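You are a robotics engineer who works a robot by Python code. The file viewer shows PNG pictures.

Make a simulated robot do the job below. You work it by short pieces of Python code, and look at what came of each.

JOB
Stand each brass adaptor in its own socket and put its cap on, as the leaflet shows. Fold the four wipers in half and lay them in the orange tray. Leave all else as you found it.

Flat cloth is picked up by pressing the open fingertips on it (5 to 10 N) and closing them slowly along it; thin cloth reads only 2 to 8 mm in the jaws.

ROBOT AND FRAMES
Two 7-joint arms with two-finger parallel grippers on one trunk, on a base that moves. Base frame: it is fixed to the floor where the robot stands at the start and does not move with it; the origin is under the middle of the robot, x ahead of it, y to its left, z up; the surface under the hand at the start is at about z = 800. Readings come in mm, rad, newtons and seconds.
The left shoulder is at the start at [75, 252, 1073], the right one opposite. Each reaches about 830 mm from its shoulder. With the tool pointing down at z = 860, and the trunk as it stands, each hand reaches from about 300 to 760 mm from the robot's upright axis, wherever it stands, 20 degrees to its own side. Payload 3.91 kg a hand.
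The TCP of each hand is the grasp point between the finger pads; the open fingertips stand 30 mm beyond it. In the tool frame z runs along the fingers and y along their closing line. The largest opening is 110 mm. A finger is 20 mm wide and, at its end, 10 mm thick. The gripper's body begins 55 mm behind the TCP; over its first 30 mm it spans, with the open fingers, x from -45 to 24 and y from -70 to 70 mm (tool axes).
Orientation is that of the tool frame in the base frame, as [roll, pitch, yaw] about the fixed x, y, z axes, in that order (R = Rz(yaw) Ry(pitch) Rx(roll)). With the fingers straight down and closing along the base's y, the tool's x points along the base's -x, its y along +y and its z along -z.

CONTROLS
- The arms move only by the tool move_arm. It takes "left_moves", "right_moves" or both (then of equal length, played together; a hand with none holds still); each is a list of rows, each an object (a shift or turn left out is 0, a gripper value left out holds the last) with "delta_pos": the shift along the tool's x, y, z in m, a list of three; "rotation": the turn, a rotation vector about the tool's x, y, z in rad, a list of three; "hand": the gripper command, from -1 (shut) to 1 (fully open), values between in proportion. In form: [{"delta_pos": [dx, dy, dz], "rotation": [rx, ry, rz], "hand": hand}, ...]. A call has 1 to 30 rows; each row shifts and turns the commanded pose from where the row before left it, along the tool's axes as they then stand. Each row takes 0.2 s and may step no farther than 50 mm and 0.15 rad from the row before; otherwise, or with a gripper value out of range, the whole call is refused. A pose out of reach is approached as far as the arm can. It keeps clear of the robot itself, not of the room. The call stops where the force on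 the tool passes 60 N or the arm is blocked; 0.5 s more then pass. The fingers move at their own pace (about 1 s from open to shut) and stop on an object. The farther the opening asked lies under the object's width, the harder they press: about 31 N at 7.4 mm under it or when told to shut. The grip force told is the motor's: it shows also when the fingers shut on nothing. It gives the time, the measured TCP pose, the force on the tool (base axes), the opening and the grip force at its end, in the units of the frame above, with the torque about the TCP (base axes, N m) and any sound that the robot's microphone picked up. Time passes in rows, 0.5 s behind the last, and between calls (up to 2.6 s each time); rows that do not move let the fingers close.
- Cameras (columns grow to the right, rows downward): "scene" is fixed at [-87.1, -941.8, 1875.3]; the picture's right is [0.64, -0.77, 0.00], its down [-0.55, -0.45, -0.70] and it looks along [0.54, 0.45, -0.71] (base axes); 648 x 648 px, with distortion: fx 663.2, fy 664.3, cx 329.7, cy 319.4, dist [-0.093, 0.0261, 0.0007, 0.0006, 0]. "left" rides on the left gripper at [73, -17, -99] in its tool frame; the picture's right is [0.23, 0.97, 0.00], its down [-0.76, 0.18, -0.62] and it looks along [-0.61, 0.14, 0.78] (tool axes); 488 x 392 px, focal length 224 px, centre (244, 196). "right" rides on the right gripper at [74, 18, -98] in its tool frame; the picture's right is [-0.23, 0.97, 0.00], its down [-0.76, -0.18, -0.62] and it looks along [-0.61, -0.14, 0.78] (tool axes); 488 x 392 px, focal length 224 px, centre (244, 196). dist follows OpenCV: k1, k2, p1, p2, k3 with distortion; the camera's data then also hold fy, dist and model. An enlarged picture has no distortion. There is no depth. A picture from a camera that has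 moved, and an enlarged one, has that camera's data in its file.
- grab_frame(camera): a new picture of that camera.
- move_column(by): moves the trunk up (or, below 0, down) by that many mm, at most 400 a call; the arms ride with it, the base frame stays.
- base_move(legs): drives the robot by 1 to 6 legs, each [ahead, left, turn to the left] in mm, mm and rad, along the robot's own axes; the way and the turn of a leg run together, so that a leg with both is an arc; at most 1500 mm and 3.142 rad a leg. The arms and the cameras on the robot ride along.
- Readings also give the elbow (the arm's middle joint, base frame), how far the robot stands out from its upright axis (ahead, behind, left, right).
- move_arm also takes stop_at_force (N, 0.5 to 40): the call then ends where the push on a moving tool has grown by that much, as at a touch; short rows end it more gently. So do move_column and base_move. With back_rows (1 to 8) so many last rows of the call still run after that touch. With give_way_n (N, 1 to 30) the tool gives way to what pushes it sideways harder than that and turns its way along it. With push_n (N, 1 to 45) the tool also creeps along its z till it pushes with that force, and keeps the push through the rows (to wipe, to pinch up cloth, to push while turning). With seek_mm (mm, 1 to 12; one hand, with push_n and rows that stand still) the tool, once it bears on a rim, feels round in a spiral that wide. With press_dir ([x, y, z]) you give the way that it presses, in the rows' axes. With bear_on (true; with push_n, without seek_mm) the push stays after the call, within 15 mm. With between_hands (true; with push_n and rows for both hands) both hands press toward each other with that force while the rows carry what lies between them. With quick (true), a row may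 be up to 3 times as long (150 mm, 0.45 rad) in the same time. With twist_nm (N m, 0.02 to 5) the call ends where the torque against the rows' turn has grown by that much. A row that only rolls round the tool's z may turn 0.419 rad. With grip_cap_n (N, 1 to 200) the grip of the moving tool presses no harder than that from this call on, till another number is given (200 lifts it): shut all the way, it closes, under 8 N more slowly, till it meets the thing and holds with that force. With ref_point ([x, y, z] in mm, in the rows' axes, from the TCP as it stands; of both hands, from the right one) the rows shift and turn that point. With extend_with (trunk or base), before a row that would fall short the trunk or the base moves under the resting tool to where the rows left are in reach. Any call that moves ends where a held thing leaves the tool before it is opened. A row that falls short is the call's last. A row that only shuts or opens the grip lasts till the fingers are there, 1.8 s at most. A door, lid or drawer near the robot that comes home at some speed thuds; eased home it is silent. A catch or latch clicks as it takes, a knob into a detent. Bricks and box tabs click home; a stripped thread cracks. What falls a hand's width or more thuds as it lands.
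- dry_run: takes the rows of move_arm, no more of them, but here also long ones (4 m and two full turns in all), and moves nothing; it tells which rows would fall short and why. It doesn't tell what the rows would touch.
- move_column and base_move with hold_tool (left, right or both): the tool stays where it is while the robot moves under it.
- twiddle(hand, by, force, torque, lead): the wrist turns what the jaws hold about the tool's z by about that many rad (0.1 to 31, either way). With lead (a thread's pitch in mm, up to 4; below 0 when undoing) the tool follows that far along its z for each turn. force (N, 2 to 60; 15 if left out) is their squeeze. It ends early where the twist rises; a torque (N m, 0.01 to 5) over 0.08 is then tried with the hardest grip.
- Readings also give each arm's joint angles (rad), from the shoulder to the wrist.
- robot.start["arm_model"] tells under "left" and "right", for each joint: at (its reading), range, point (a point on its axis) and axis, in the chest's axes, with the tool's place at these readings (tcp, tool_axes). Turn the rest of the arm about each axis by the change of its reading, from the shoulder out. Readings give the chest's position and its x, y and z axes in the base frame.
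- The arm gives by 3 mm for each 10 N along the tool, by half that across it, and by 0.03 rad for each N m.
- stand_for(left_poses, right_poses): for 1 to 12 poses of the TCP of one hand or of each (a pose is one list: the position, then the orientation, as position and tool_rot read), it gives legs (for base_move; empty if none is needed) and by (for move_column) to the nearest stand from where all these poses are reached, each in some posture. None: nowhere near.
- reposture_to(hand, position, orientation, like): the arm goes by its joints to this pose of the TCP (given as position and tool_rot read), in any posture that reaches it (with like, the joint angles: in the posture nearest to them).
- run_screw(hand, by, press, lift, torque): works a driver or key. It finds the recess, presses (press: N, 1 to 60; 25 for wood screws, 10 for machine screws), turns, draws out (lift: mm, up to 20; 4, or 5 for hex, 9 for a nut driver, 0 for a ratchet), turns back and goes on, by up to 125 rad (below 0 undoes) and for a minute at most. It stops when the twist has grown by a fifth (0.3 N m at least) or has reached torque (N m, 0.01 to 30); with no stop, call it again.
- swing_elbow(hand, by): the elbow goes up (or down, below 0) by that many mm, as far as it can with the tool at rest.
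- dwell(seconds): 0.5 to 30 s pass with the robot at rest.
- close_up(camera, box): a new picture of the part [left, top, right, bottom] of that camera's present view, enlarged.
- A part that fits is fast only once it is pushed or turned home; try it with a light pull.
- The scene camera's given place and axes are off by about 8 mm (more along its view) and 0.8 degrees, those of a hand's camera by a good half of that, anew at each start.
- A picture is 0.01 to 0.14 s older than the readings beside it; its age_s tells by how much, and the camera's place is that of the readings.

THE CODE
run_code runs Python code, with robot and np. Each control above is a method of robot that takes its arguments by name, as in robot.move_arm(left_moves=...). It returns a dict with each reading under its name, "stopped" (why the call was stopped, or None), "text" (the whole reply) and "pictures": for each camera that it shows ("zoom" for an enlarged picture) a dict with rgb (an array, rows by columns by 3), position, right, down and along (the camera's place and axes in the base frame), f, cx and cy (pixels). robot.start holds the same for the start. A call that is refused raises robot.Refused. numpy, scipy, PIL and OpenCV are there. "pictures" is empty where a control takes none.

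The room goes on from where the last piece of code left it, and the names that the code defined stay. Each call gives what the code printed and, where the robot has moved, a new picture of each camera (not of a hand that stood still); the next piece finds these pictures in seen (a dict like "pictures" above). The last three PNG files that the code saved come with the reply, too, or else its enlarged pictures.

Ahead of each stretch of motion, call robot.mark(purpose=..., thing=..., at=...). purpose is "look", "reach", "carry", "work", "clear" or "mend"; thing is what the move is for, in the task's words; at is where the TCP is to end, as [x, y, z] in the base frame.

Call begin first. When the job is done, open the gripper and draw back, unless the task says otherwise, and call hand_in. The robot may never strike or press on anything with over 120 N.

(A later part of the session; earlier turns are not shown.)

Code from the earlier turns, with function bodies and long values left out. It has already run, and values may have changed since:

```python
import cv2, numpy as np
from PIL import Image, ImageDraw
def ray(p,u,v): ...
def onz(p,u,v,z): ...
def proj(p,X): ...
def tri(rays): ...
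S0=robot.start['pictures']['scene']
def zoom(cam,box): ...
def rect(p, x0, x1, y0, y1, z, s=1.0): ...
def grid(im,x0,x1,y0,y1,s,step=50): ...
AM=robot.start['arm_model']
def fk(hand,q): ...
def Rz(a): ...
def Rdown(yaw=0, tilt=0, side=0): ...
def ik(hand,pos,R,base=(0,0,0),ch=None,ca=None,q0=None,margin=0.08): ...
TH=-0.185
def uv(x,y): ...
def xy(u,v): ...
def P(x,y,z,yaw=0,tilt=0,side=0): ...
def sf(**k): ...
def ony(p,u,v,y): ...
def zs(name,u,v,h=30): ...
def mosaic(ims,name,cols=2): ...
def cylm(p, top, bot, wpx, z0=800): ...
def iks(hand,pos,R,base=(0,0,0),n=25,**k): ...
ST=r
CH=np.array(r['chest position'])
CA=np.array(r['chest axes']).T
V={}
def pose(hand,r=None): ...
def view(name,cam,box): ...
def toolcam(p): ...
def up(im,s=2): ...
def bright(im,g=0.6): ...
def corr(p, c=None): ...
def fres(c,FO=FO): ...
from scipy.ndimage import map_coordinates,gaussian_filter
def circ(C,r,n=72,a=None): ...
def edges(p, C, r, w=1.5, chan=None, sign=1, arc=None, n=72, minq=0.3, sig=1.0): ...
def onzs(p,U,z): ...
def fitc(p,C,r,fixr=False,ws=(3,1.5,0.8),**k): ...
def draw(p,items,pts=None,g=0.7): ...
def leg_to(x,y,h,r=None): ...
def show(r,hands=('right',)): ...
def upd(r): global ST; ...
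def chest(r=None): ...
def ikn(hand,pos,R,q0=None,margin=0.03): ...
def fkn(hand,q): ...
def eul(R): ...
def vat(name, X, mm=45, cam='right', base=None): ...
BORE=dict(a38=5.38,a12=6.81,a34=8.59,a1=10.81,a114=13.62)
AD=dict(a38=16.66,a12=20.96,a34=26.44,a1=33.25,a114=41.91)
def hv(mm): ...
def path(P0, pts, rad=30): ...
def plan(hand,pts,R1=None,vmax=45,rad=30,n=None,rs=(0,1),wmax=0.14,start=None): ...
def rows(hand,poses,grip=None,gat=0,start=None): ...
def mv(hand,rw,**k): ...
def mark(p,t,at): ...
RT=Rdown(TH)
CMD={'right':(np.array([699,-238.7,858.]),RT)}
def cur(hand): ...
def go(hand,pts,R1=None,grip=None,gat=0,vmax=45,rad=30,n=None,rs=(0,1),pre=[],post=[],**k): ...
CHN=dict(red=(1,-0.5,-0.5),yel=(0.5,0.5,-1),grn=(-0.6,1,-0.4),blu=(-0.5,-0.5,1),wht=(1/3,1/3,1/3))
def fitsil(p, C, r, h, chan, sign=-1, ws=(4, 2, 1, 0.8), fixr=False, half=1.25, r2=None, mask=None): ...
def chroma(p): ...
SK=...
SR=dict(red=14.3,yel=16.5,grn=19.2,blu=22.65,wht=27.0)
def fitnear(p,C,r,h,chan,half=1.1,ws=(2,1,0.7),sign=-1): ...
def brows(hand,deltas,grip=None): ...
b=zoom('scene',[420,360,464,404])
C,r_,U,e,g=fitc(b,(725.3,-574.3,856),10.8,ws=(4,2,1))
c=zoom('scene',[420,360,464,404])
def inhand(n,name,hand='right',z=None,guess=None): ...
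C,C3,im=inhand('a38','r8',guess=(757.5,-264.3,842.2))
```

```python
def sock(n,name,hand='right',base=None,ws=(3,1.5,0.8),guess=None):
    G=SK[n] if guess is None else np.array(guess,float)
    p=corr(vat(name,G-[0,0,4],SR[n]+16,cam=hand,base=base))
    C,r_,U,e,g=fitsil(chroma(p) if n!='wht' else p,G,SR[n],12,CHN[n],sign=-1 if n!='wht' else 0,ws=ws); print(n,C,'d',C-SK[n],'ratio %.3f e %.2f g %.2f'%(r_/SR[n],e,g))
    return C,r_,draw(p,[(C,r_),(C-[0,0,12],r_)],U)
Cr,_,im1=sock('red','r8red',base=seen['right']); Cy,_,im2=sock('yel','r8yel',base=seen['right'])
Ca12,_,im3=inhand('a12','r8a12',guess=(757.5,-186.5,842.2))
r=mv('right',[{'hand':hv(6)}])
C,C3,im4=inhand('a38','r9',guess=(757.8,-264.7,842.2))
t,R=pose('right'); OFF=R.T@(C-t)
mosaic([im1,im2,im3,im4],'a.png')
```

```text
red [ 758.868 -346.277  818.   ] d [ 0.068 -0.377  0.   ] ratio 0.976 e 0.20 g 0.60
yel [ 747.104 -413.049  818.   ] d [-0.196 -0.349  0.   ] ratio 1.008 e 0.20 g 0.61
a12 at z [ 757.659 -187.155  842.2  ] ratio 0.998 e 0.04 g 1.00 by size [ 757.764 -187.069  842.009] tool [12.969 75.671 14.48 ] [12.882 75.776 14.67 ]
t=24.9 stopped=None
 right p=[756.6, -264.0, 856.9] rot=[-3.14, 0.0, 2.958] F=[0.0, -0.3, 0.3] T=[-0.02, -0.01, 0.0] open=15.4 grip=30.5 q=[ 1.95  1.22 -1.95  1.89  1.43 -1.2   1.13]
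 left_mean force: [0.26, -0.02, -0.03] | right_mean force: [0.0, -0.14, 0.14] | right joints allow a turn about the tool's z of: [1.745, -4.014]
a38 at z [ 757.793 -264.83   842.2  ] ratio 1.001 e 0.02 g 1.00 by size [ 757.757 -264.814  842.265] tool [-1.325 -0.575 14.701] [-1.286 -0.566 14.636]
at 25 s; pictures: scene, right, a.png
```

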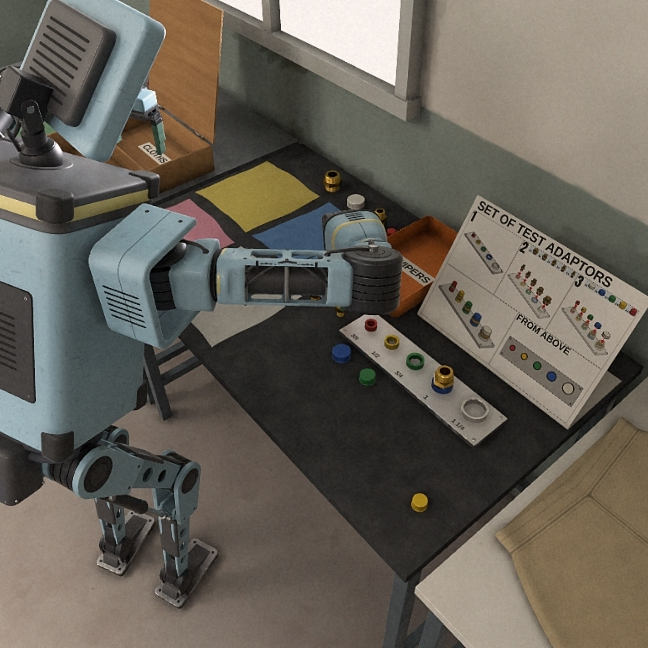

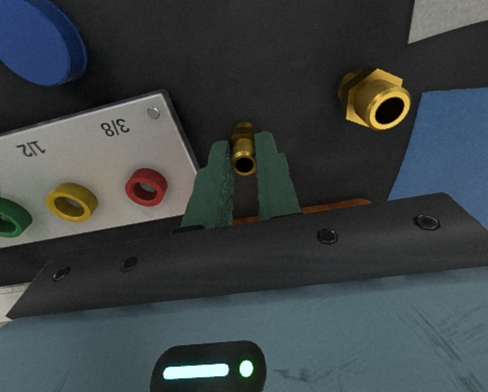

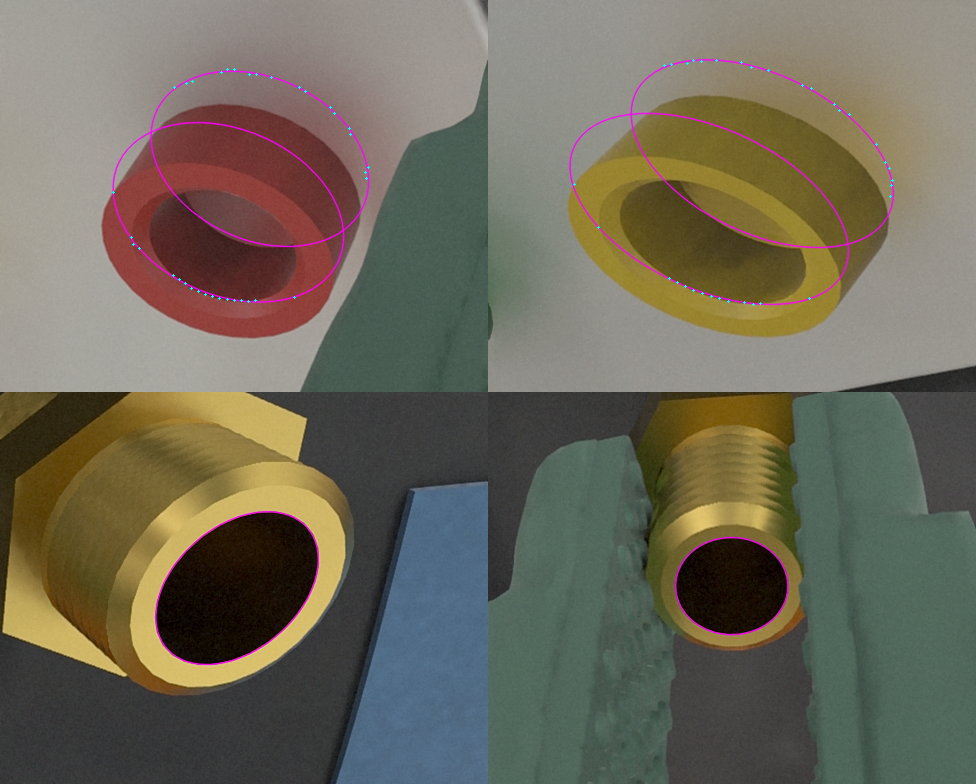

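```python
def coarse(p,C,r,h,chan,sign=-1,rng_=9,step=0.75,r2=None,halves=(1.3,1.3)):
    g=gaussian_filter(p['rgb'].astype(float)@np.array(chan,float),1.5); C=np.array(C,float); r2=r if r2 is None else r2
    hh=C[:2]-np.array(p['position'])[:2]; a0=np.arctan2(hh[1],hh[0])
    a1=a0+np.linspace(-halves[0],halves[0],24); a2=a0+np.pi+np.linspace(-halves[1],halves[1],24)
    Pi=np.r_[circ(C,r-0.7,a=a1),circ(C-[0,0,h],r2-0.7,a=a2)]; Po=np.r_[circ(C,r+0.7,a=a1),circ(C-[0,0,h],r2+0.7,a=a2)]
    best=None
    for dx in np.arange(-rng_,rng_+.01,step):
        for dy in np.arange(-rng_,rng_+.01,step):
            d=np.array([dx,dy,0]); ui=proj(p,Pi+d); uo=proj(p,Po+d)
            df=map_coordinates(g,[uo[:,1],uo[:,0]],order=1,mode='nearest')-map_coordinates(g,[ui[:,1],ui[:,0]],order=1,mode='nearest')
            df=np.abs(df) if sign==0 else df*sign
            sc=np.sum(np.sign(df)*np.sqrt(np.abs(df)))
            if best is None or sc>best[0]: best=(sc,C+d)
    return best[1]
def sock(n,name,hand='right',base=None,guess=None,reuse=False):
    G=SK[n] if guess is None else np.array(guess,float)
    p=corr(V[name] if reuse else vat(name,G-[0,0,4],SR[n]+18,cam=hand,base=base)); pc=chroma(p) if n!='wht' else p; sg=-1 if n!='wht' else 0
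    G=coarse(pc,G,SR[n],12,CHN[n],sg)
    C,r_,U,e,g=fitsil(pc,G,SR[n],12,CHN[n],sign=sg,ws=(1.5,0.8)); print(n,C,'d',C-SK[n],'ratio %.3f e %.2f g %.2f'%(r_/SR[n],e,g))
    return C,r_,draw(p,[(C,r_),(C-[0,0,12],r_)],U)
Cr,_,im1=sock('red','r8red',reuse=True); Cy,_,im2=sock('yel','r8yel',reuse=True)
mosaic([im1,im2],'a.png')
```

```text
red [ 762.928 -351.036  818.   ] d [ 4.128 -5.136  0.   ] ratio 1.021 e 0.13 g 0.99
yel [ 751.327 -418.614  818.   ] d [ 4.027 -5.914  0.   ] ratio 1.037 e 0.16 g 0.90
at 25 s; pictures: a.png
```

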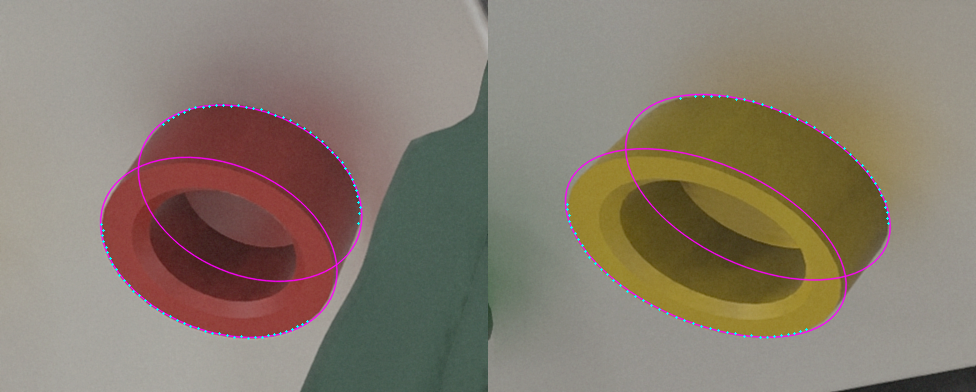

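```python
SR=dict(red=14.07,yel=16.25,grn=18.95,blu=22.35,wht=26.7)
for n in SK: SK[n][2]=820.5
Cr,_,im1=sock('red','r8red',reuse=True); Cy,_,im2=sock('yel','r8yel',reuse=True)
SK['red']=Cr; SK['yel']=Cy
tg=Cr-RT@OFF; print(tg)
mark('carry','brass adaptor 3/8',[tg[0],tg[1],886])
p0=cur('right')[0]
r=go('right',[(p0[0],p0[1],900),(tg[0],tg[1],900),(tg[0],tg[1],886)],RT,vmax=28,rad=22)
def hover(n,a,name,OFFz):
    t,R=pose('right'); C,C3,im=inhand(a,name+'h',guess=t+R@OFFz)
    p=corr(vat(name,SK[n]-[0,0,4],SR[n]+16)); pc=chroma(p) if n!='wht' else p
    G=coarse(pc,SK[n],SR[n],12,CHN[n],-1 if n!='wht' else 0,rng_=4,step=0.5,halves=(0.01,1.2))
    S,e,g=fitnear(pc,G,SR[n],12,CHN[n],ws=(1,0.7),sign=-1 if n!='wht' else 0); err=S-C; print('socket',S,e,g,'err',err)
    mosaic([im,draw(p,[(S,SR[n]),(S-[0,0,12],SR[n])])],'a.png'); return S,err
S,err=hover('red','a38','r10',OFF)
```

```text
red [ 761.731 -349.039  820.5  ] d [ 2.931 -3.139  0.   ] ratio 1.014 e 0.11 g 1.00
yel [ 750.344 -415.446  820.5  ] d [ 3.044 -2.746  0.   ] ratio 1.027 e 0.14 g 0.94
[ 760.535 -348.231  835.201]
t=26.6 stopped=None
 right p=[759.3, -347.9, 884.9] rot=[3.141, -0.004, 2.958] F=[0.0, -0.1, -0.7] T=[0.01, 0.01, 0.01] open=15.4 grip=30.8 q=[ 1.97  1.41 -1.88  1.84  1.49 -1.28  0.88]
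 right joints allow a turn about the tool's z of: [2.094, -3.84]
a38 at z [ 760.251 -348.686  870.194] ratio 1.002 e 0.02 g 1.00 by size [ 760.113 -348.626  870.446] tool [-1.137 -0.608 14.702] [-0.989 -0.574 14.45 ]
socket [ 764.153 -350.092  820.5  ] 0.1550802091527494 0.8833333333333333 err [  3.903  -1.406 -49.694]
at 27 s; pictures: scene, right, a.png
```

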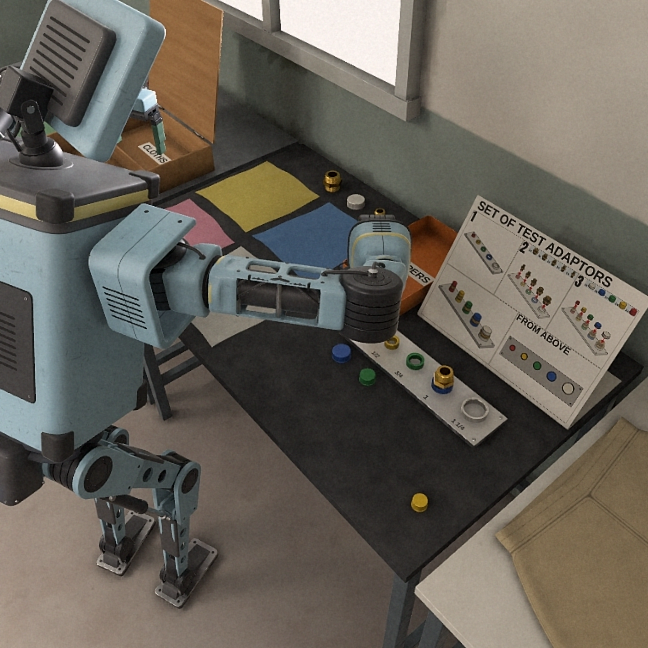

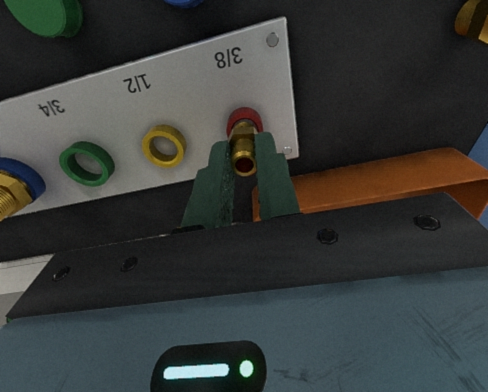

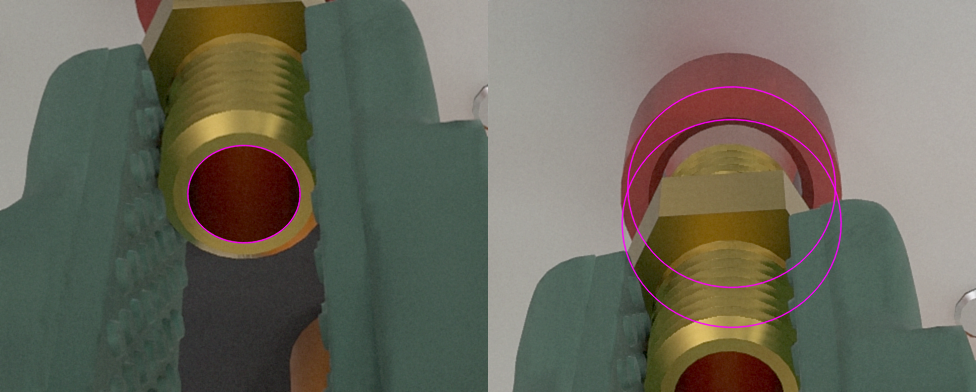

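```python
DK=dict(red=(0,.5,.5),yel=(0,0,1),grn=(1,0,0),blu=(1,0,0),wht=(1/3,1/3,1/3))
def sock(n,name,hand='right',base=None,guess=None,reuse=False):
    G=SK[n] if guess is None else np.array(guess,float)
    p=corr(V[name] if reuse else vat(name,G-[0,0,4],SR[n]+18,cam=hand,base=base)); sg=1 if n!='wht' else 0
    G=coarse(p,G,SR[n],12,DK[n],sg)
    C,r_,U,e,g=fitsil(p,G,SR[n],12,DK[n],sign=sg,ws=(1.5,0.8)); print(n,C,'d',C-SK[n],'ratio %.3f e %.2f g %.2f'%(r_/SR[n],e,g))
    return C,r_,draw(p,[(C,r_),(C-[0,0,12],r_)],U)
def hover(n,a,name,OFFz):
    t,R=pose('right'); C,C3,im=inhand(a,name+'h',guess=t+R@OFFz)
    p=corr(vat(name,SK[n]-[0,0,4],SR[n]+16)); sg=1 if n!='wht' else 0
    G=coarse(p,SK[n],SR[n],12,DK[n],sg,rng_=6,step=0.5,halves=(0.01,1.2))
    S,e,g=fitnear(p,G,SR[n],12,DK[n],ws=(1,0.7),sign=sg); err=S-C; print('socket',S,e,g,'err',err)
    return S,err,[im,draw(p,[(S,SR[n]),(S-[0,0,12],SR[n])])]
S,err,ims=hover('red','a38','r10',OFF)
Cy,_,im1=sock('yel','r10yel');Cg,_,im2=sock('grn','r10grn')
print('red from neighbours',Cy+(Cy-Cg)*67.79/73.09)
mosaic(ims+[im1,im2],'a.png')
```

```text
a38 at z [ 760.25  -348.686  870.194] ratio 1.002 e 0.02 g 1.00 by size [ 760.106 -348.623  870.456] tool [-1.136 -0.608 14.702] [-0.983 -0.573 14.44 ]
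socket [ 761.97 -354.35  820.5 ] 0.19083191744632497 0.6458333333333334 err [  1.72   -5.665 -49.694]
yel [ 748.889 -414.738  820.5  ] d [-1.455  0.709  0.   ] ratio 1.010 e 0.08 g 1.00
grn [ 736.554 -485.966  820.5  ] d [ 1.754 -1.266  0.   ] ratio 1.017 e 0.11 g 0.99
red from neighbours [ 760.33  -348.675  820.5  ]
at 27 s; pictures: a.png
```

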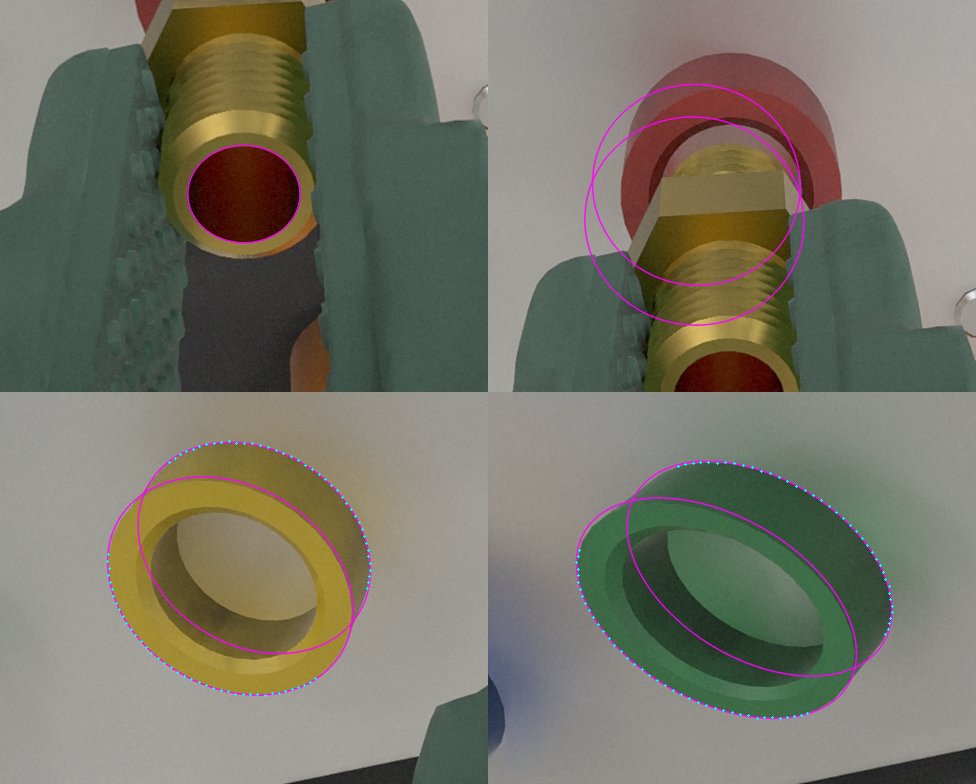

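```python
p=corr(V['r10']); S,e,g=fitnear(p,(760.3,-348.7,820.5),SR['red'],12,DK['red'],ws=(1.2,0.7),sign=1); print(S,e,g)
err=S-np.array([760.25,-348.69,0]); print(err)
if np.hypot(*err[:2])<1.5:
    SK['red']=S
    mark('carry','brass adaptor 3/8',[759.5,-348,868])
    r=mv('right',brows('right',[(err[0],err[1],-3)]+[(0,0,-3.2)]*6),stop_at_force=6); CMD['right']=None
    z=zoom('scene',[350,295,394,339])
```

```text
[ 760.197 -348.494  820.5  ] 0.03771316356902988 1.0
[ -0.053   0.196 820.5  ]
t=28.6 stopped=stopped in row 7 (right hand): the force on the tool changed by as much as was asked; the commanded pose now lies on the row's line, as far along as the tool got
 right p=[760.1, -347.6, 868.8] rot=[3.141, -0.002, 2.958] F=[0.3, 0.0, 0.0] T=[-0.02, 0.02, 0.0] open=15.4 grip=30.4 q=[ 1.93  1.4  -1.88  1.82  1.48 -1.23  0.88]
 right joints allow a turn about the tool's z of: [2.094, -3.84] | stopped in row 7 (right hand): the force on the tool changed by as much as was asked; the commanded pose now lies on the row's line, as far along as the tool got
at 29 s; pictures: scene, right, 143_zoom.png
```

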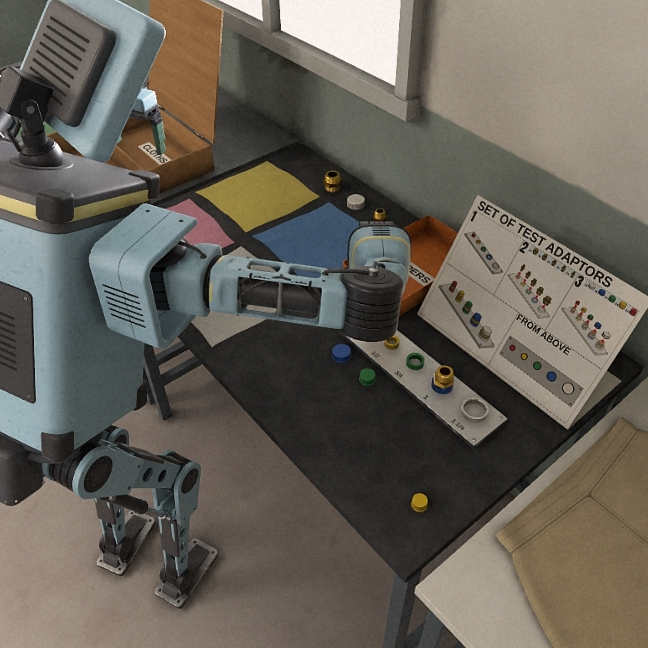

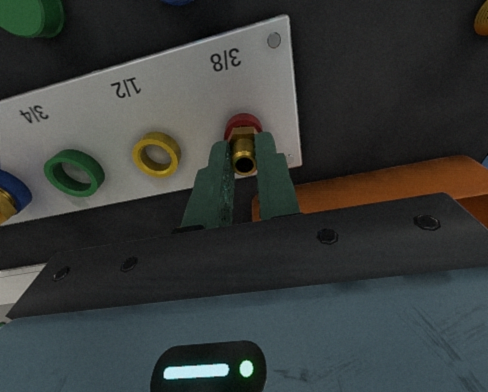

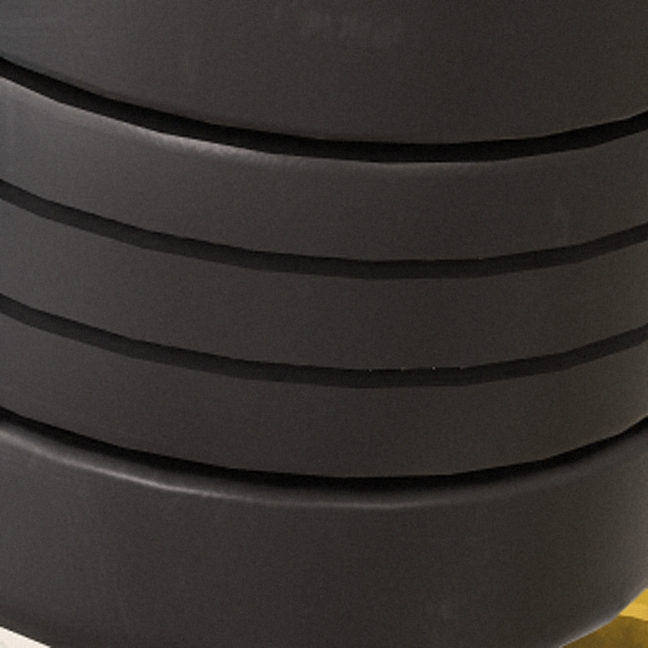

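```python
mark('clear','brass adaptor 3/8',[760,-348,869])
r=mv('right',[{'hand':hv(32)}])
mark('reach','brass adaptor 1/2',[757.7,-186.6,858])
p0=cur('right')[0]
r=go('right',[(p0[0],p0[1],905),(757.7,-186.6,905),(757.7,-186.6,858)],RT,grip=42,gat=3,rad=28,vmax=38)
C,C3,im=inhand('a12','r11',guess=(757.7,-187.2,842.2))
t,R=pose('right'); o=R.T@(C-t)
if abs(o[0])<3 and abs(o[1]+0.6)<3:
    r=mv('right',[{'hand':hv(10)}])
    C,C3,im=inhand('a12','r12',guess=C); t,R=pose('right'); OFF=R.T@(C-t); ZG=t[2]
    tg=SK['yel']*0+np.array([748.7,-414.4,0])-RT@OFF
    mark('carry','brass adaptor 1/2',[tg[0],tg[1],ZG+30])
    p0=cur('right')[0]
    r=go('right',[(p0[0],p0[1],938),(tg[0],tg[1],938),(tg[0],tg[1],ZG+30)],RT,vmax=42,rad=30)
```

```text
t=29.2 stopped=None
 right p=[760.0, -347.6, 868.8] rot=[-3.14, -0.002, 2.958] F=[0.1, -0.1, 0.2] T=[0.01, 0.03, 0.0] open=32.5 grip=0.0 q=[ 1.93  1.4  -1.88  1.82  1.47 -1.23  0.88]
 left_mean force: [0.28, -0.28, -0.26] | right_mean force: [0.13, -0.03, 0.22] | right joints allow a turn about the tool's z of: [2.094, -3.84]
t=31.2 stopped=None
 right p=[757.2, -186.8, 857.8] rot=[-3.142, 0.004, 2.958] F=[0.0, -0.1, 0.1] T=[0.01, 0.01, 0.0] open=42.4 grip=0.1 q=[ 1.87  1.05 -1.85  1.9   1.4  -1.25  1.32]
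 right joints allow a turn about the tool's z of: [1.571, -4.363]
a12 at z [ 758.802 -187.047  842.2  ] ratio 1.000 e 0.03 g 1.00 by size [ 758.82  -187.054  842.168] tool [-1.558  0.044 15.606] [-1.577  0.039 15.638]
t=31.9 stopped=None
 right p=[757.2, -186.7, 857.8] rot=[-3.142, 0.004, 2.958] F=[0.2, -0.2, 0.1] T=[0.02, 0.01, 0.0] open=20.1 grip=31.0 q=[ 1.87  1.05 -1.85  1.9   1.4  -1.25  1.32]
 left_mean force: [0.13, -0.15, -0.25] | right_mean force: [0.05, -0.15, 0.12] | right joints allow a turn about the tool's z of: [1.571, -4.363]
a12 at z [ 758.772 -187.419  842.2  ] ratio 1.003 e 0.02 g 1.00 by size [ 758.609 -187.349  842.495] tool [-1.615 -0.426 15.606] [-1.442 -0.387 15.311]
t=34.4 stopped=None
 right p=[746.9, -413.9, 887.1] rot=[3.14, -0.002, 2.957] F=[0.0, 0.0, -0.7] T=[0.0, 0.02, 0.0] open=20.1 grip=30.9 q=[ 1.88  1.54 -1.78  1.79  1.5  -1.28  0.69]
 right joints allow a turn about the tool's z of: [2.269, -3.665]
at 34 s; pictures: scene, right, 148_zoom.png, 151_zoom.png
```

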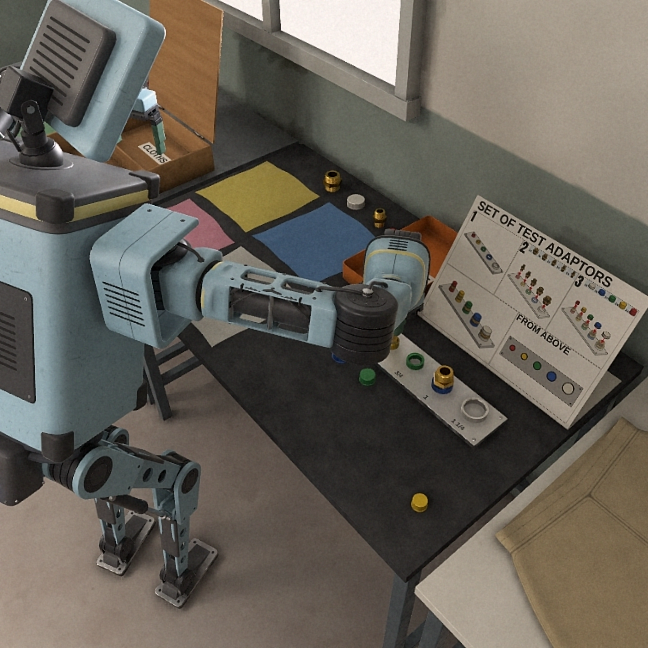

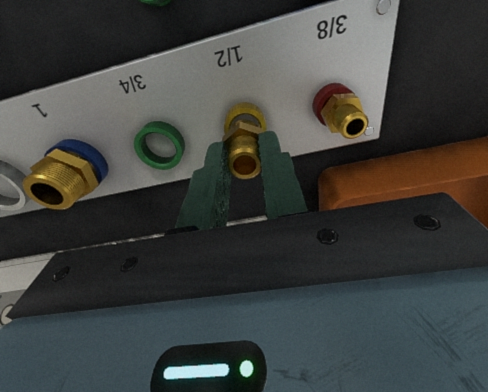

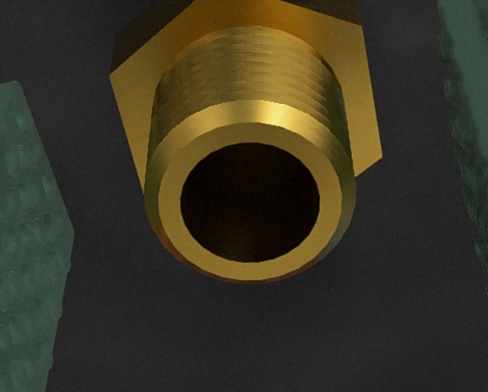

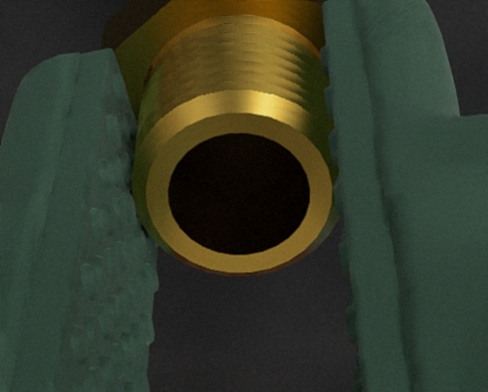

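```python
def hover2(n,a,name,OFFz,guess):
    t,R=pose('right'); C,C3,im=inhand(a,name+'h',guess=t+R@OFFz)
    p=corr(vat(name,np.array(guess)-[0,0,4],SR[n]+16)); sg=1 if n!='wht' else 0
    S,e,g=fitnear(p,guess,SR[n],12,DK[n],ws=(1.8,1,0.7),sign=sg); err=S-C; print('socket',S,e,g,'err',err)
    return S,err,g,[im,draw(p,[(S,SR[n]),(S-[0,0,12],SR[n])])]
Cg,_,im2=sock('grn','r13grn',base=seen['right']); dirb=np.array([12.3,71.2,0])
S,err,g,ims=hover2('yel','a12','r13',OFF,Cg+dirb)
mosaic(ims+[im2],'a.png',3)
if g>0.9 and np.hypot(*err[:2])<2.5:
    SK['yel']=S; SK['grn']=Cg
    mark('carry','brass adaptor 1/2',[747,-414,869])
    r=mv('right',brows('right',[(err[0],err[1],-3)]+[(0,0,-3.3)]*6),stop_at_force=6); CMD['right']=None
```

```text
grn [ 735.33  -484.802  820.5  ] d [ 0.53  -0.102  0.   ] ratio 1.005 e 0.08 g 1.00
a12 at z [ 748.443 -414.688  871.49 ] ratio 1.005 e 0.03 g 1.00 by size [ 748.103 -414.542  872.108] tool [-1.693 -0.516 15.606] [-1.331 -0.434 14.989]
socket [ 747.536 -413.855  820.5  ] 0.04132665489378187 1.0 err [ -0.907   0.833 -50.99 ]
t=36.4 stopped=stopped in row 7 (right hand): the force on the tool changed by as much as was asked; the commanded pose now lies on the row's line, as far along as the tool got
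 right p=[746.0, -412.9, 869.5] rot=[3.14, 0.0, 2.957] F=[0.4, -0.2, 0.5] T=[-0.06, 0.0, 0.01] open=20.1 grip=30.0 q=[ 1.85  1.53 -1.8   1.78  1.49 -1.23  0.7 ]
 right joints allow a turn about the tool's z of: [2.269, -3.665] | stopped in row 7 (right hand): the force on the tool changed by as much as was asked; the commanded pose now lies on the row's line, as far along as the tool got
at 36 s; pictures: scene, right, a.png
```

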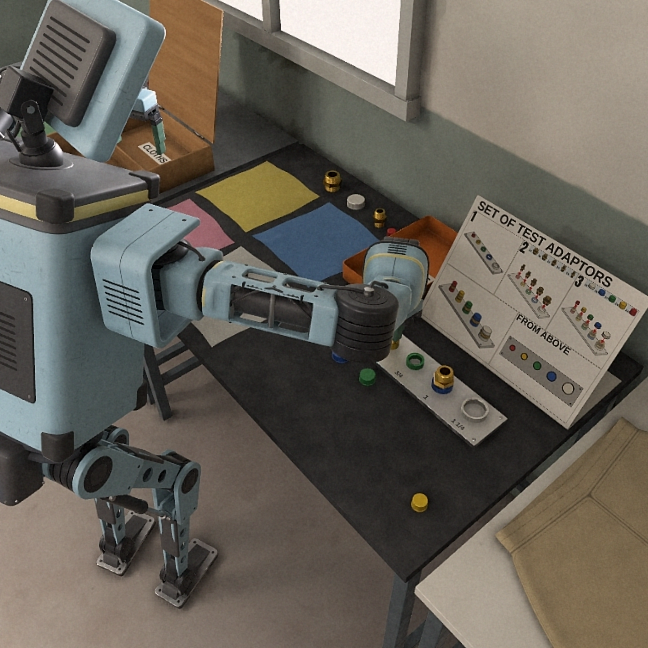

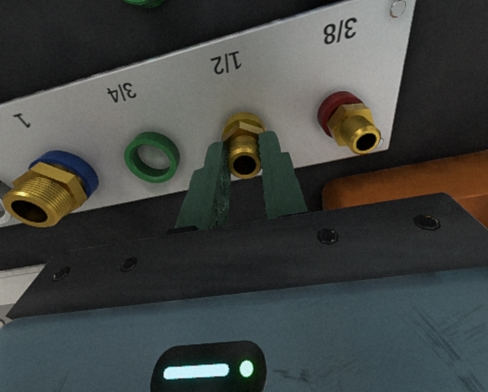

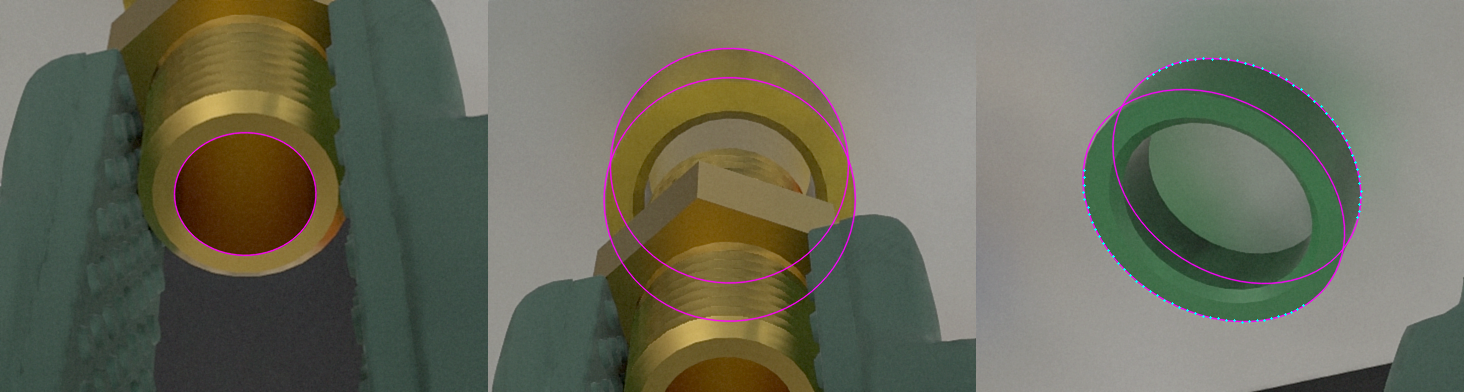

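```python
mark('clear','brass adaptor 1/2',[746,-413,869.5])
r=mv('right',[{'hand':hv(40)}])
def onu(p,u,v,U):
    o,d=ray(p,u,v); n=np.array([np.cos(TH),np.sin(TH),0]); return o+d*(U-o@n)/(d@n)
for px in [(418,120),(405,122),(405,104),(222,25)]: print(px,onu(S0,*px,1200),onu(S0,*px,1160))
p=corr(V['r2e'])
print('rcap',onz(p,125,186,814),'a34 foot',onz(p,283,170,797.5))
p=corr(V['r2d'])
for px in [(70,75),(80,68),(317,122),(272,335),(97,335),(100,50),(312,92)]: print(px,[uv(*onz(p,*px,z)[:2]).round() for z in (797,842)])
ZT=zoom('scene',[330,200,480,330])
for px in [(56,315),(280,490),(425,112),(56,378),(280,550)]: print(px,[uv(*onz(ZT,*px,z)[:2]).round() for z in (800,840,845,850)])
far=[P(1139,73,858,0.1),P(1086,-131,858,TH),P(1118,-28,830,0),P(1067,-184,830,TH),P(760,-348,900,TH),P(735,-485,875,TH),P(706,-652,875,TH),P(470,-680,830,TH),P(641,-430,830,TH),P(658,-346,830,TH)]
print(sf(right_poses=far)); print(sf(right_poses=far[:7]))
```

```text
t=37.0 stopped=None
 right p=[745.9, -412.9, 869.4] rot=[3.14, 0.0, 2.957] F=[0.1, 0.0, 0.1] T=[-0.02, 0.02, 0.01] open=40.3 grip=0.1 q=[ 1.85  1.53 -1.8   1.78  1.49 -1.23  0.7 ]
 left_mean force: [0.1, -0.15, 0.11] | right_mean force: [0.1, 0.03, 0.34] | right joints allow a turn about the tool's z of: [2.269, -3.665]
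(418, 120) [1189.399 -167.968 1073.166] [1143.497 -195.794 1102.01 ]
(405, 122) [1197.261 -125.956 1049.559] [1151.076 -155.293 1079.252]
(405, 104) [1198.195 -120.965 1096.674] [1151.976 -150.482 1124.673]
(222, 25) [1351.678  699.186 1047.651] [1299.94   640.178 1077.413]
rcap [1062.831 -185.186  814.   ] a34 foot [1069.189 -133.315  797.5  ]
(70, 75) [array([ 904., -233.]), array([ 883., -216.])]
(80, 68) [array([ 896., -225.]), array([ 876., -208.])]
(317, 122) [array([902., -24.]), array([882., -27.])]
(272, 335) [array([1178.,  -23.]), array([1131.,  -26.])]
(97, 335) [array([1222., -227.]), array([1170., -210.])]
(100, 50) [array([ 877., -208.]), array([ 860., -193.])]
(312, 92) [array([876., -33.]), array([858., -35.])]
(56, 315) [array([920.,   4.]), array([889., -31.]), array([886., -35.]), array([882., -40.])]
(280, 490) [array([ 919., -185.]), array([ 888., -213.]), array([ 884., -216.]), array([ 880., -220.])]
(425, 112) [array([1226.,    4.]), array([1184.,  -31.]), array([1179.,  -35.]), array([1173.,  -40.])]
(56, 378) [array([885., -37.]), array([855., -71.]), array([851., -75.]), array([848., -79.])]
(280, 550) [array([ 887., -218.]), array([ 857., -245.]), array([ 853., -248.]), array([ 850., -252.])]
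legs: None by: None
legs: [[150.0, 0.0, 0.0], [0.0, 0.0, 0.524]] by: 0.0
at 37 s; pictures: scene, right, 162_zoom.png
```

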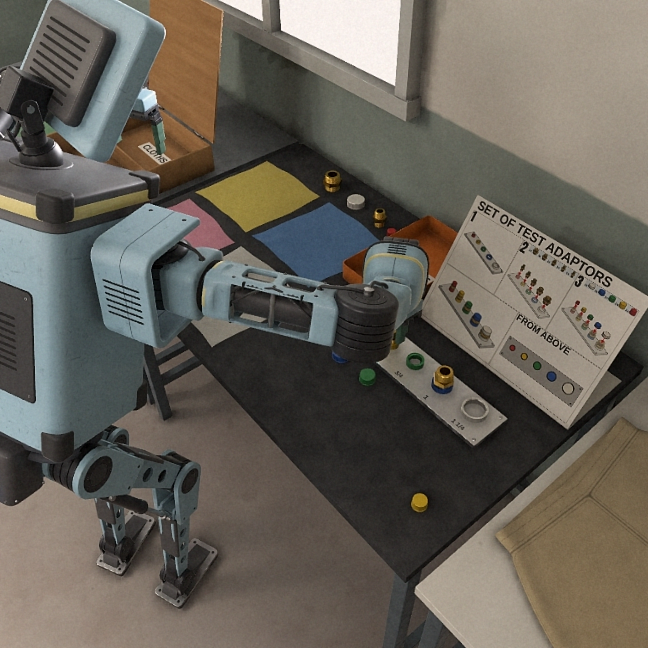

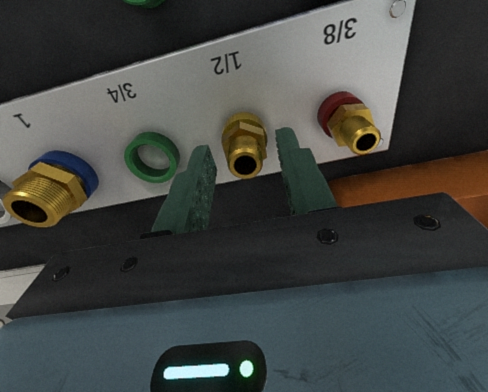

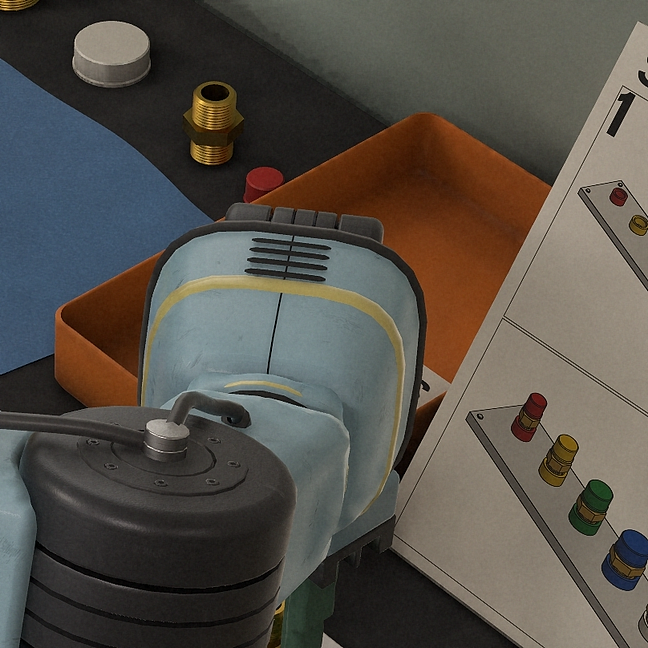

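```python
TL=0.24
TT={'a114':(1139-7,73,856,TH,TL),'a114hi':(1125,73,915,TH,TL),'wcap':(1111,-28,830,TH,TL),'a34':(1079,-131,856,TH,TL),'rcap':(1058,-184,830,TH,TL),
'red':(754,-346,880,-0.6,TL),'redhi':(754,-346,935,-0.6,TL),'grn':(729,-483,870,-0.6,TL),'wht':(700,-650,870,-0.6,TL),'whthi':(700,-650,940,-0.6,TL),
'ycap':(470,-680,830,-0.6,0),'ycaphi':(470,-680,900,-0.6,0),'gcap':(641,-430,830,TH,0),'bcap':(658,-346,830,TH,0),'bcaphi':(658,-346,900,TH,0),'yel':(747,-414,900,TH,0)}
lo,hi=np.array(AM['right']['range']).T
def evalstand(b,verbose=False):
    worst=9;wn=None
    for n,t in TT.items():
        q,e,el=ik('right',t[:3],Rdown(t[3],t[4]),base=b,ch=CH,ca=CA,q0=np.array([2.0,1.5,-2,1.8,1.5,-1.25,0.7]),margin=0.02)
        m=min(np.min(np.minimum(q-lo,hi-q)[[0,1,2,4,5,6]]),hi[3]-q[3],(q[3]-0.45)/3)-e/100
        if verbose: print('  ',n,q.round(2),round(e,1),round(m,2))
        if m<worst: worst,wn=m,n
    return round(worst,3),wn
res=[]
for u_ in (360,385,410):
  for v_ in (100,140,180):
    for h in (0.1,0.25,0.4):
        b=tuple(xy(u_,v_))+(h,); res.append((evalstand(b),u_,v_,h))
for x in sorted(res,reverse=True)[:8]: print(x)
```

```text
((np.float64(0.055), 'bcaphi'), 385, 180, 0.25)
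((np.float64(0.024), 'bcaphi'), 410, 180, 0.1)
((np.float64(0.02), 'ycaphi'), 385, 180, 0.4)
((np.float64(0.02), 'ycaphi'), 360, 180, 0.4)
((np.float64(0.015), 'a114'), 360, 180, 0.25)
((np.float64(0.002), 'bcaphi'), 360, 140, 0.4)
((np.float64(-0.015), 'bcaphi'), 410, 180, 0.25)
((np.float64(-0.025), 'redhi'), 410, 180, 0.4)
at 37 s; pictures: none, as the robot has not moved
```

```python
for k in ('ycap','ycaphi','gcap','bcap','bcaphi','yel'): TT.pop(k)
res=[]
for u_ in (360,380,400):
  for v_ in (120,160,200):
    for h in (0.15,0.26,0.37):
        b=tuple(xy(u_,v_))+(h,); res.append((evalstand(b),u_,v_,h))
for x in sorted(res,reverse=True)[:8]: print(x)
b=tuple(xy(385,170))+(0.256,); print(b); evalstand(b,True)
print(sf(right_poses=[P(*t) for t in TT.values()]))
```

```text
((np.float64(0.167), 'a114'), 360, 200, 0.37)
((np.float64(0.133), 'redhi'), 380, 200, 0.26)
((np.float64(0.119), 'redhi'), 380, 200, 0.37)
((np.float64(0.103), 'a114'), 400, 200, 0.15)
((np.float64(0.085), 'redhi'), 360, 160, 0.37)
((np.float64(0.08), 'redhi'), 400, 200, 0.26)
((np.float64(0.077), 'a114'), 360, 200, 0.26)
((np.float64(0.071), 'redhi'), 400, 200, 0.37)
(np.float64(409.7013671924061), np.float64(96.2797471988435), 0.256)
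   a114 [ 1.84  0.24 -1.86  0.75  1.51 -1.13  1.02] 0.0 0.1
   a114hi [ 1.95  0.31 -1.85  0.91  1.52 -1.22  1.09] 0.0 0.15
   wcap [ 1.84  0.55 -1.89  1.1   1.42 -1.06  1.09] 0.0 0.22
   a34 [ 1.91  0.87 -1.91  1.4   1.37 -1.06  1.07] 0.0 0.32
   rcap [ 1.87  1.   -1.94  1.46  1.34 -0.99  1.03] 0.0 0.34
   red [ 2.01  2.11 -2.04  2.4   0.99 -1.22  1.27] 0.0 0.12
   redhi [ 2.02  2.16 -1.84  2.45  1.16 -1.36  1.2 ] 0.0 0.06
   grn [ 1.78  2.24 -1.91  2.05  1.25 -0.91  0.79] 0.0 0.33
   wht [ 1.96  2.19 -1.95  1.42  1.62 -0.95  0.08] 0.0 0.32
   whthi [ 1.99  2.26 -1.73  1.49  1.54 -1.19  0.09] 0.0 0.31
legs: [[150.0, 0.0, 0.0], [0.0, 0.0, 0.524]] by: 0.0
at 37 s; pictures: scene
```

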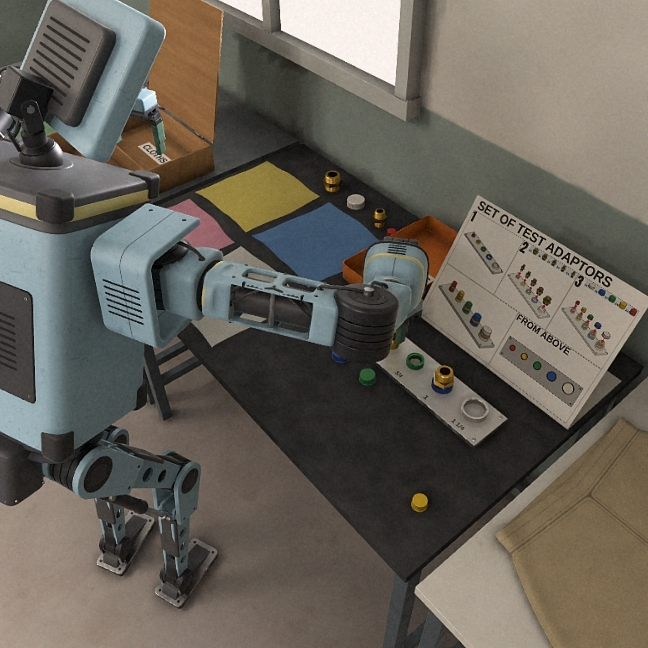

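```python
B2=(405.4,127.6,0.30); bx,by,bh=ST['robot x, y, heading']; dh=B2[2]-bh
RF=Rdown(TH,TL)
tgt=np.array([1062,-127,920.]); pre=Rz(-dh)@(tgt-[B2[0],B2[1],0])+[bx,by,0]; print(pre,uv(*pre[:2]))
for n,t in TT.items():
    q,e,el=ik('right',t[:3],RF,base=B2,ch=CH,ca=CA,q0=np.array([2.0,1.5,-2,1.8,1.5,-1.25,0.7]),margin=0.02); print(n,q.round(2),round(e,1))
mark('reach','brass adaptor 3/4',tgt)
p0=cur('right')[0]
r=go('right',[(p0[0],p0[1],925),(pre[0]-75,pre[1]-15,925),pre],Rz(-dh)@RF,grip=50,gat=3,rad=40,rs=(0.2,1))
if r['stopped'] is None:
    r=upd(robot.base_move(legs=[leg_to(*B2)])); show(r); print(r['robot x, y, heading']); CMD['right']=None
```

```text
[ 885.966 -273.535  920.   ] [ 921.164 -105.897]
a114 [ 1.86  0.41 -1.87  0.92  1.48 -1.12  1.07] 0.0
a114hi [ 1.97  0.47 -1.86  1.06  1.5  -1.21  1.11] 0.0
wcap [ 1.84  0.69 -1.9   1.18  1.41 -1.04  1.08] 0.0
a34 [ 1.92  1.   -1.92  1.43  1.38 -1.04  1.01] 0.0
rcap [ 1.88  1.11 -1.96  1.47  1.36 -0.96  0.96] 0.0
red [ 1.88  2.24 -1.95  2.29  1.15 -1.01  0.64] 0.0
redhi [ 1.94  2.31 -1.78  2.34  1.3  -1.2   0.56] 0.0
grn [ 1.64  2.26 -1.89  1.88  1.58 -0.73  0.08] 0.0
wht [ 2.09  2.18 -1.98  1.14  1.78 -1.07 -0.61] 0.0
whthi [ 2.06  2.23 -1.73  1.21  1.67 -1.27 -0.55] 0.0
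t=39.1 stopped=None
 right p=[886.1, -273.7, 920.4] rot=[-3.141, 0.239, 2.915] F=[0.0, 0.0, 0.1] T=[-0.01, 0.01, 0.01] open=50.2 grip=0.1 q=[ 1.89  1.09 -1.68  1.58  1.33 -1.27  1.02]
 right joints allow a turn about the tool's z of: [1.92, -4.014]
t=41.2 stopped=None
 right p=[1062.2, -128.1, 919.6] rot=[-3.142, 0.241, 2.957] F=[0.0, -0.1, 0.0] T=[-0.01, 0.03, 0.01] open=50.2 grip=0.1 q=[ 1.89  1.09 -1.68  1.58  1.33 -1.26  1.02]
[404.0, 131.2, 0.3]
at 41 s; pictures: scene, right, left
```

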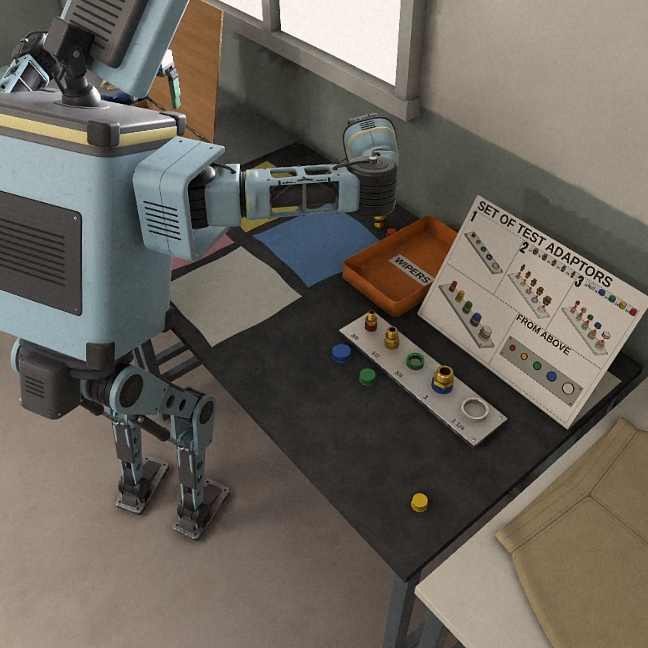

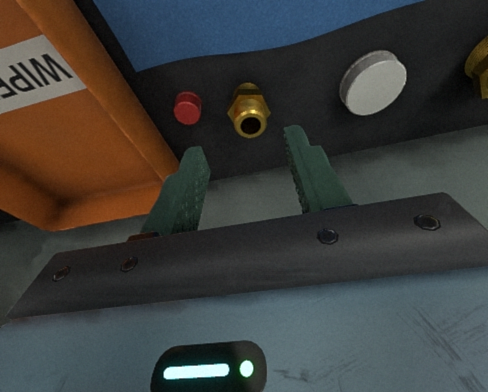

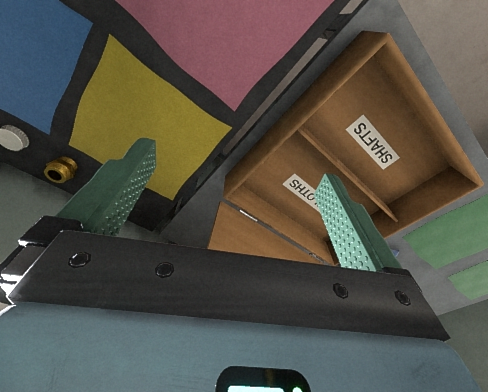

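```python
g=corr(dict(seen['right'],cam='right',T=pose('right')))
G=onz(g,250,123,842.2); print(G)
C,C3,im1=inhand('a34','r14',guess=G)
CR=dict(red=11.4,yel=13.6,grn=16.3,blu=19.7,wht=24.0)
Gr=onz(g,188,111,814); Gw=onz(g,377,87,814); print(Gr,Gw,onz(g,488,75,830))
pr=corr(vat('r14r',Gr-[0,0,8],22,base=seen['right'])); pw=corr(vat('r14w',Gw-[0,0,8],40,base=seen['right']))
V['l14']=dict(seen['left'],cam='left',T=pose('left')); view('l14a','left',[0,110,100,190])
mosaic([im1,bright(pr['rgb']),pw['rgb'],V['l14a']['rgb']],'a.png')
```

```text
[1083.751 -128.077  842.2  ]
a34 at z [1084.888 -128.152  842.2  ] ratio 1.170 e 0.16 g 0.69 by size [1069.755 -123.824  864.939] tool [-3.194  4.08  80.49 ] [ 6.597  5.568 54.668]
[1067.324 -179.163  814.   ] [1115.677  -21.517  814.   ] [1130.229   51.565  830.   ]
at 41 s; pictures: a.png
```

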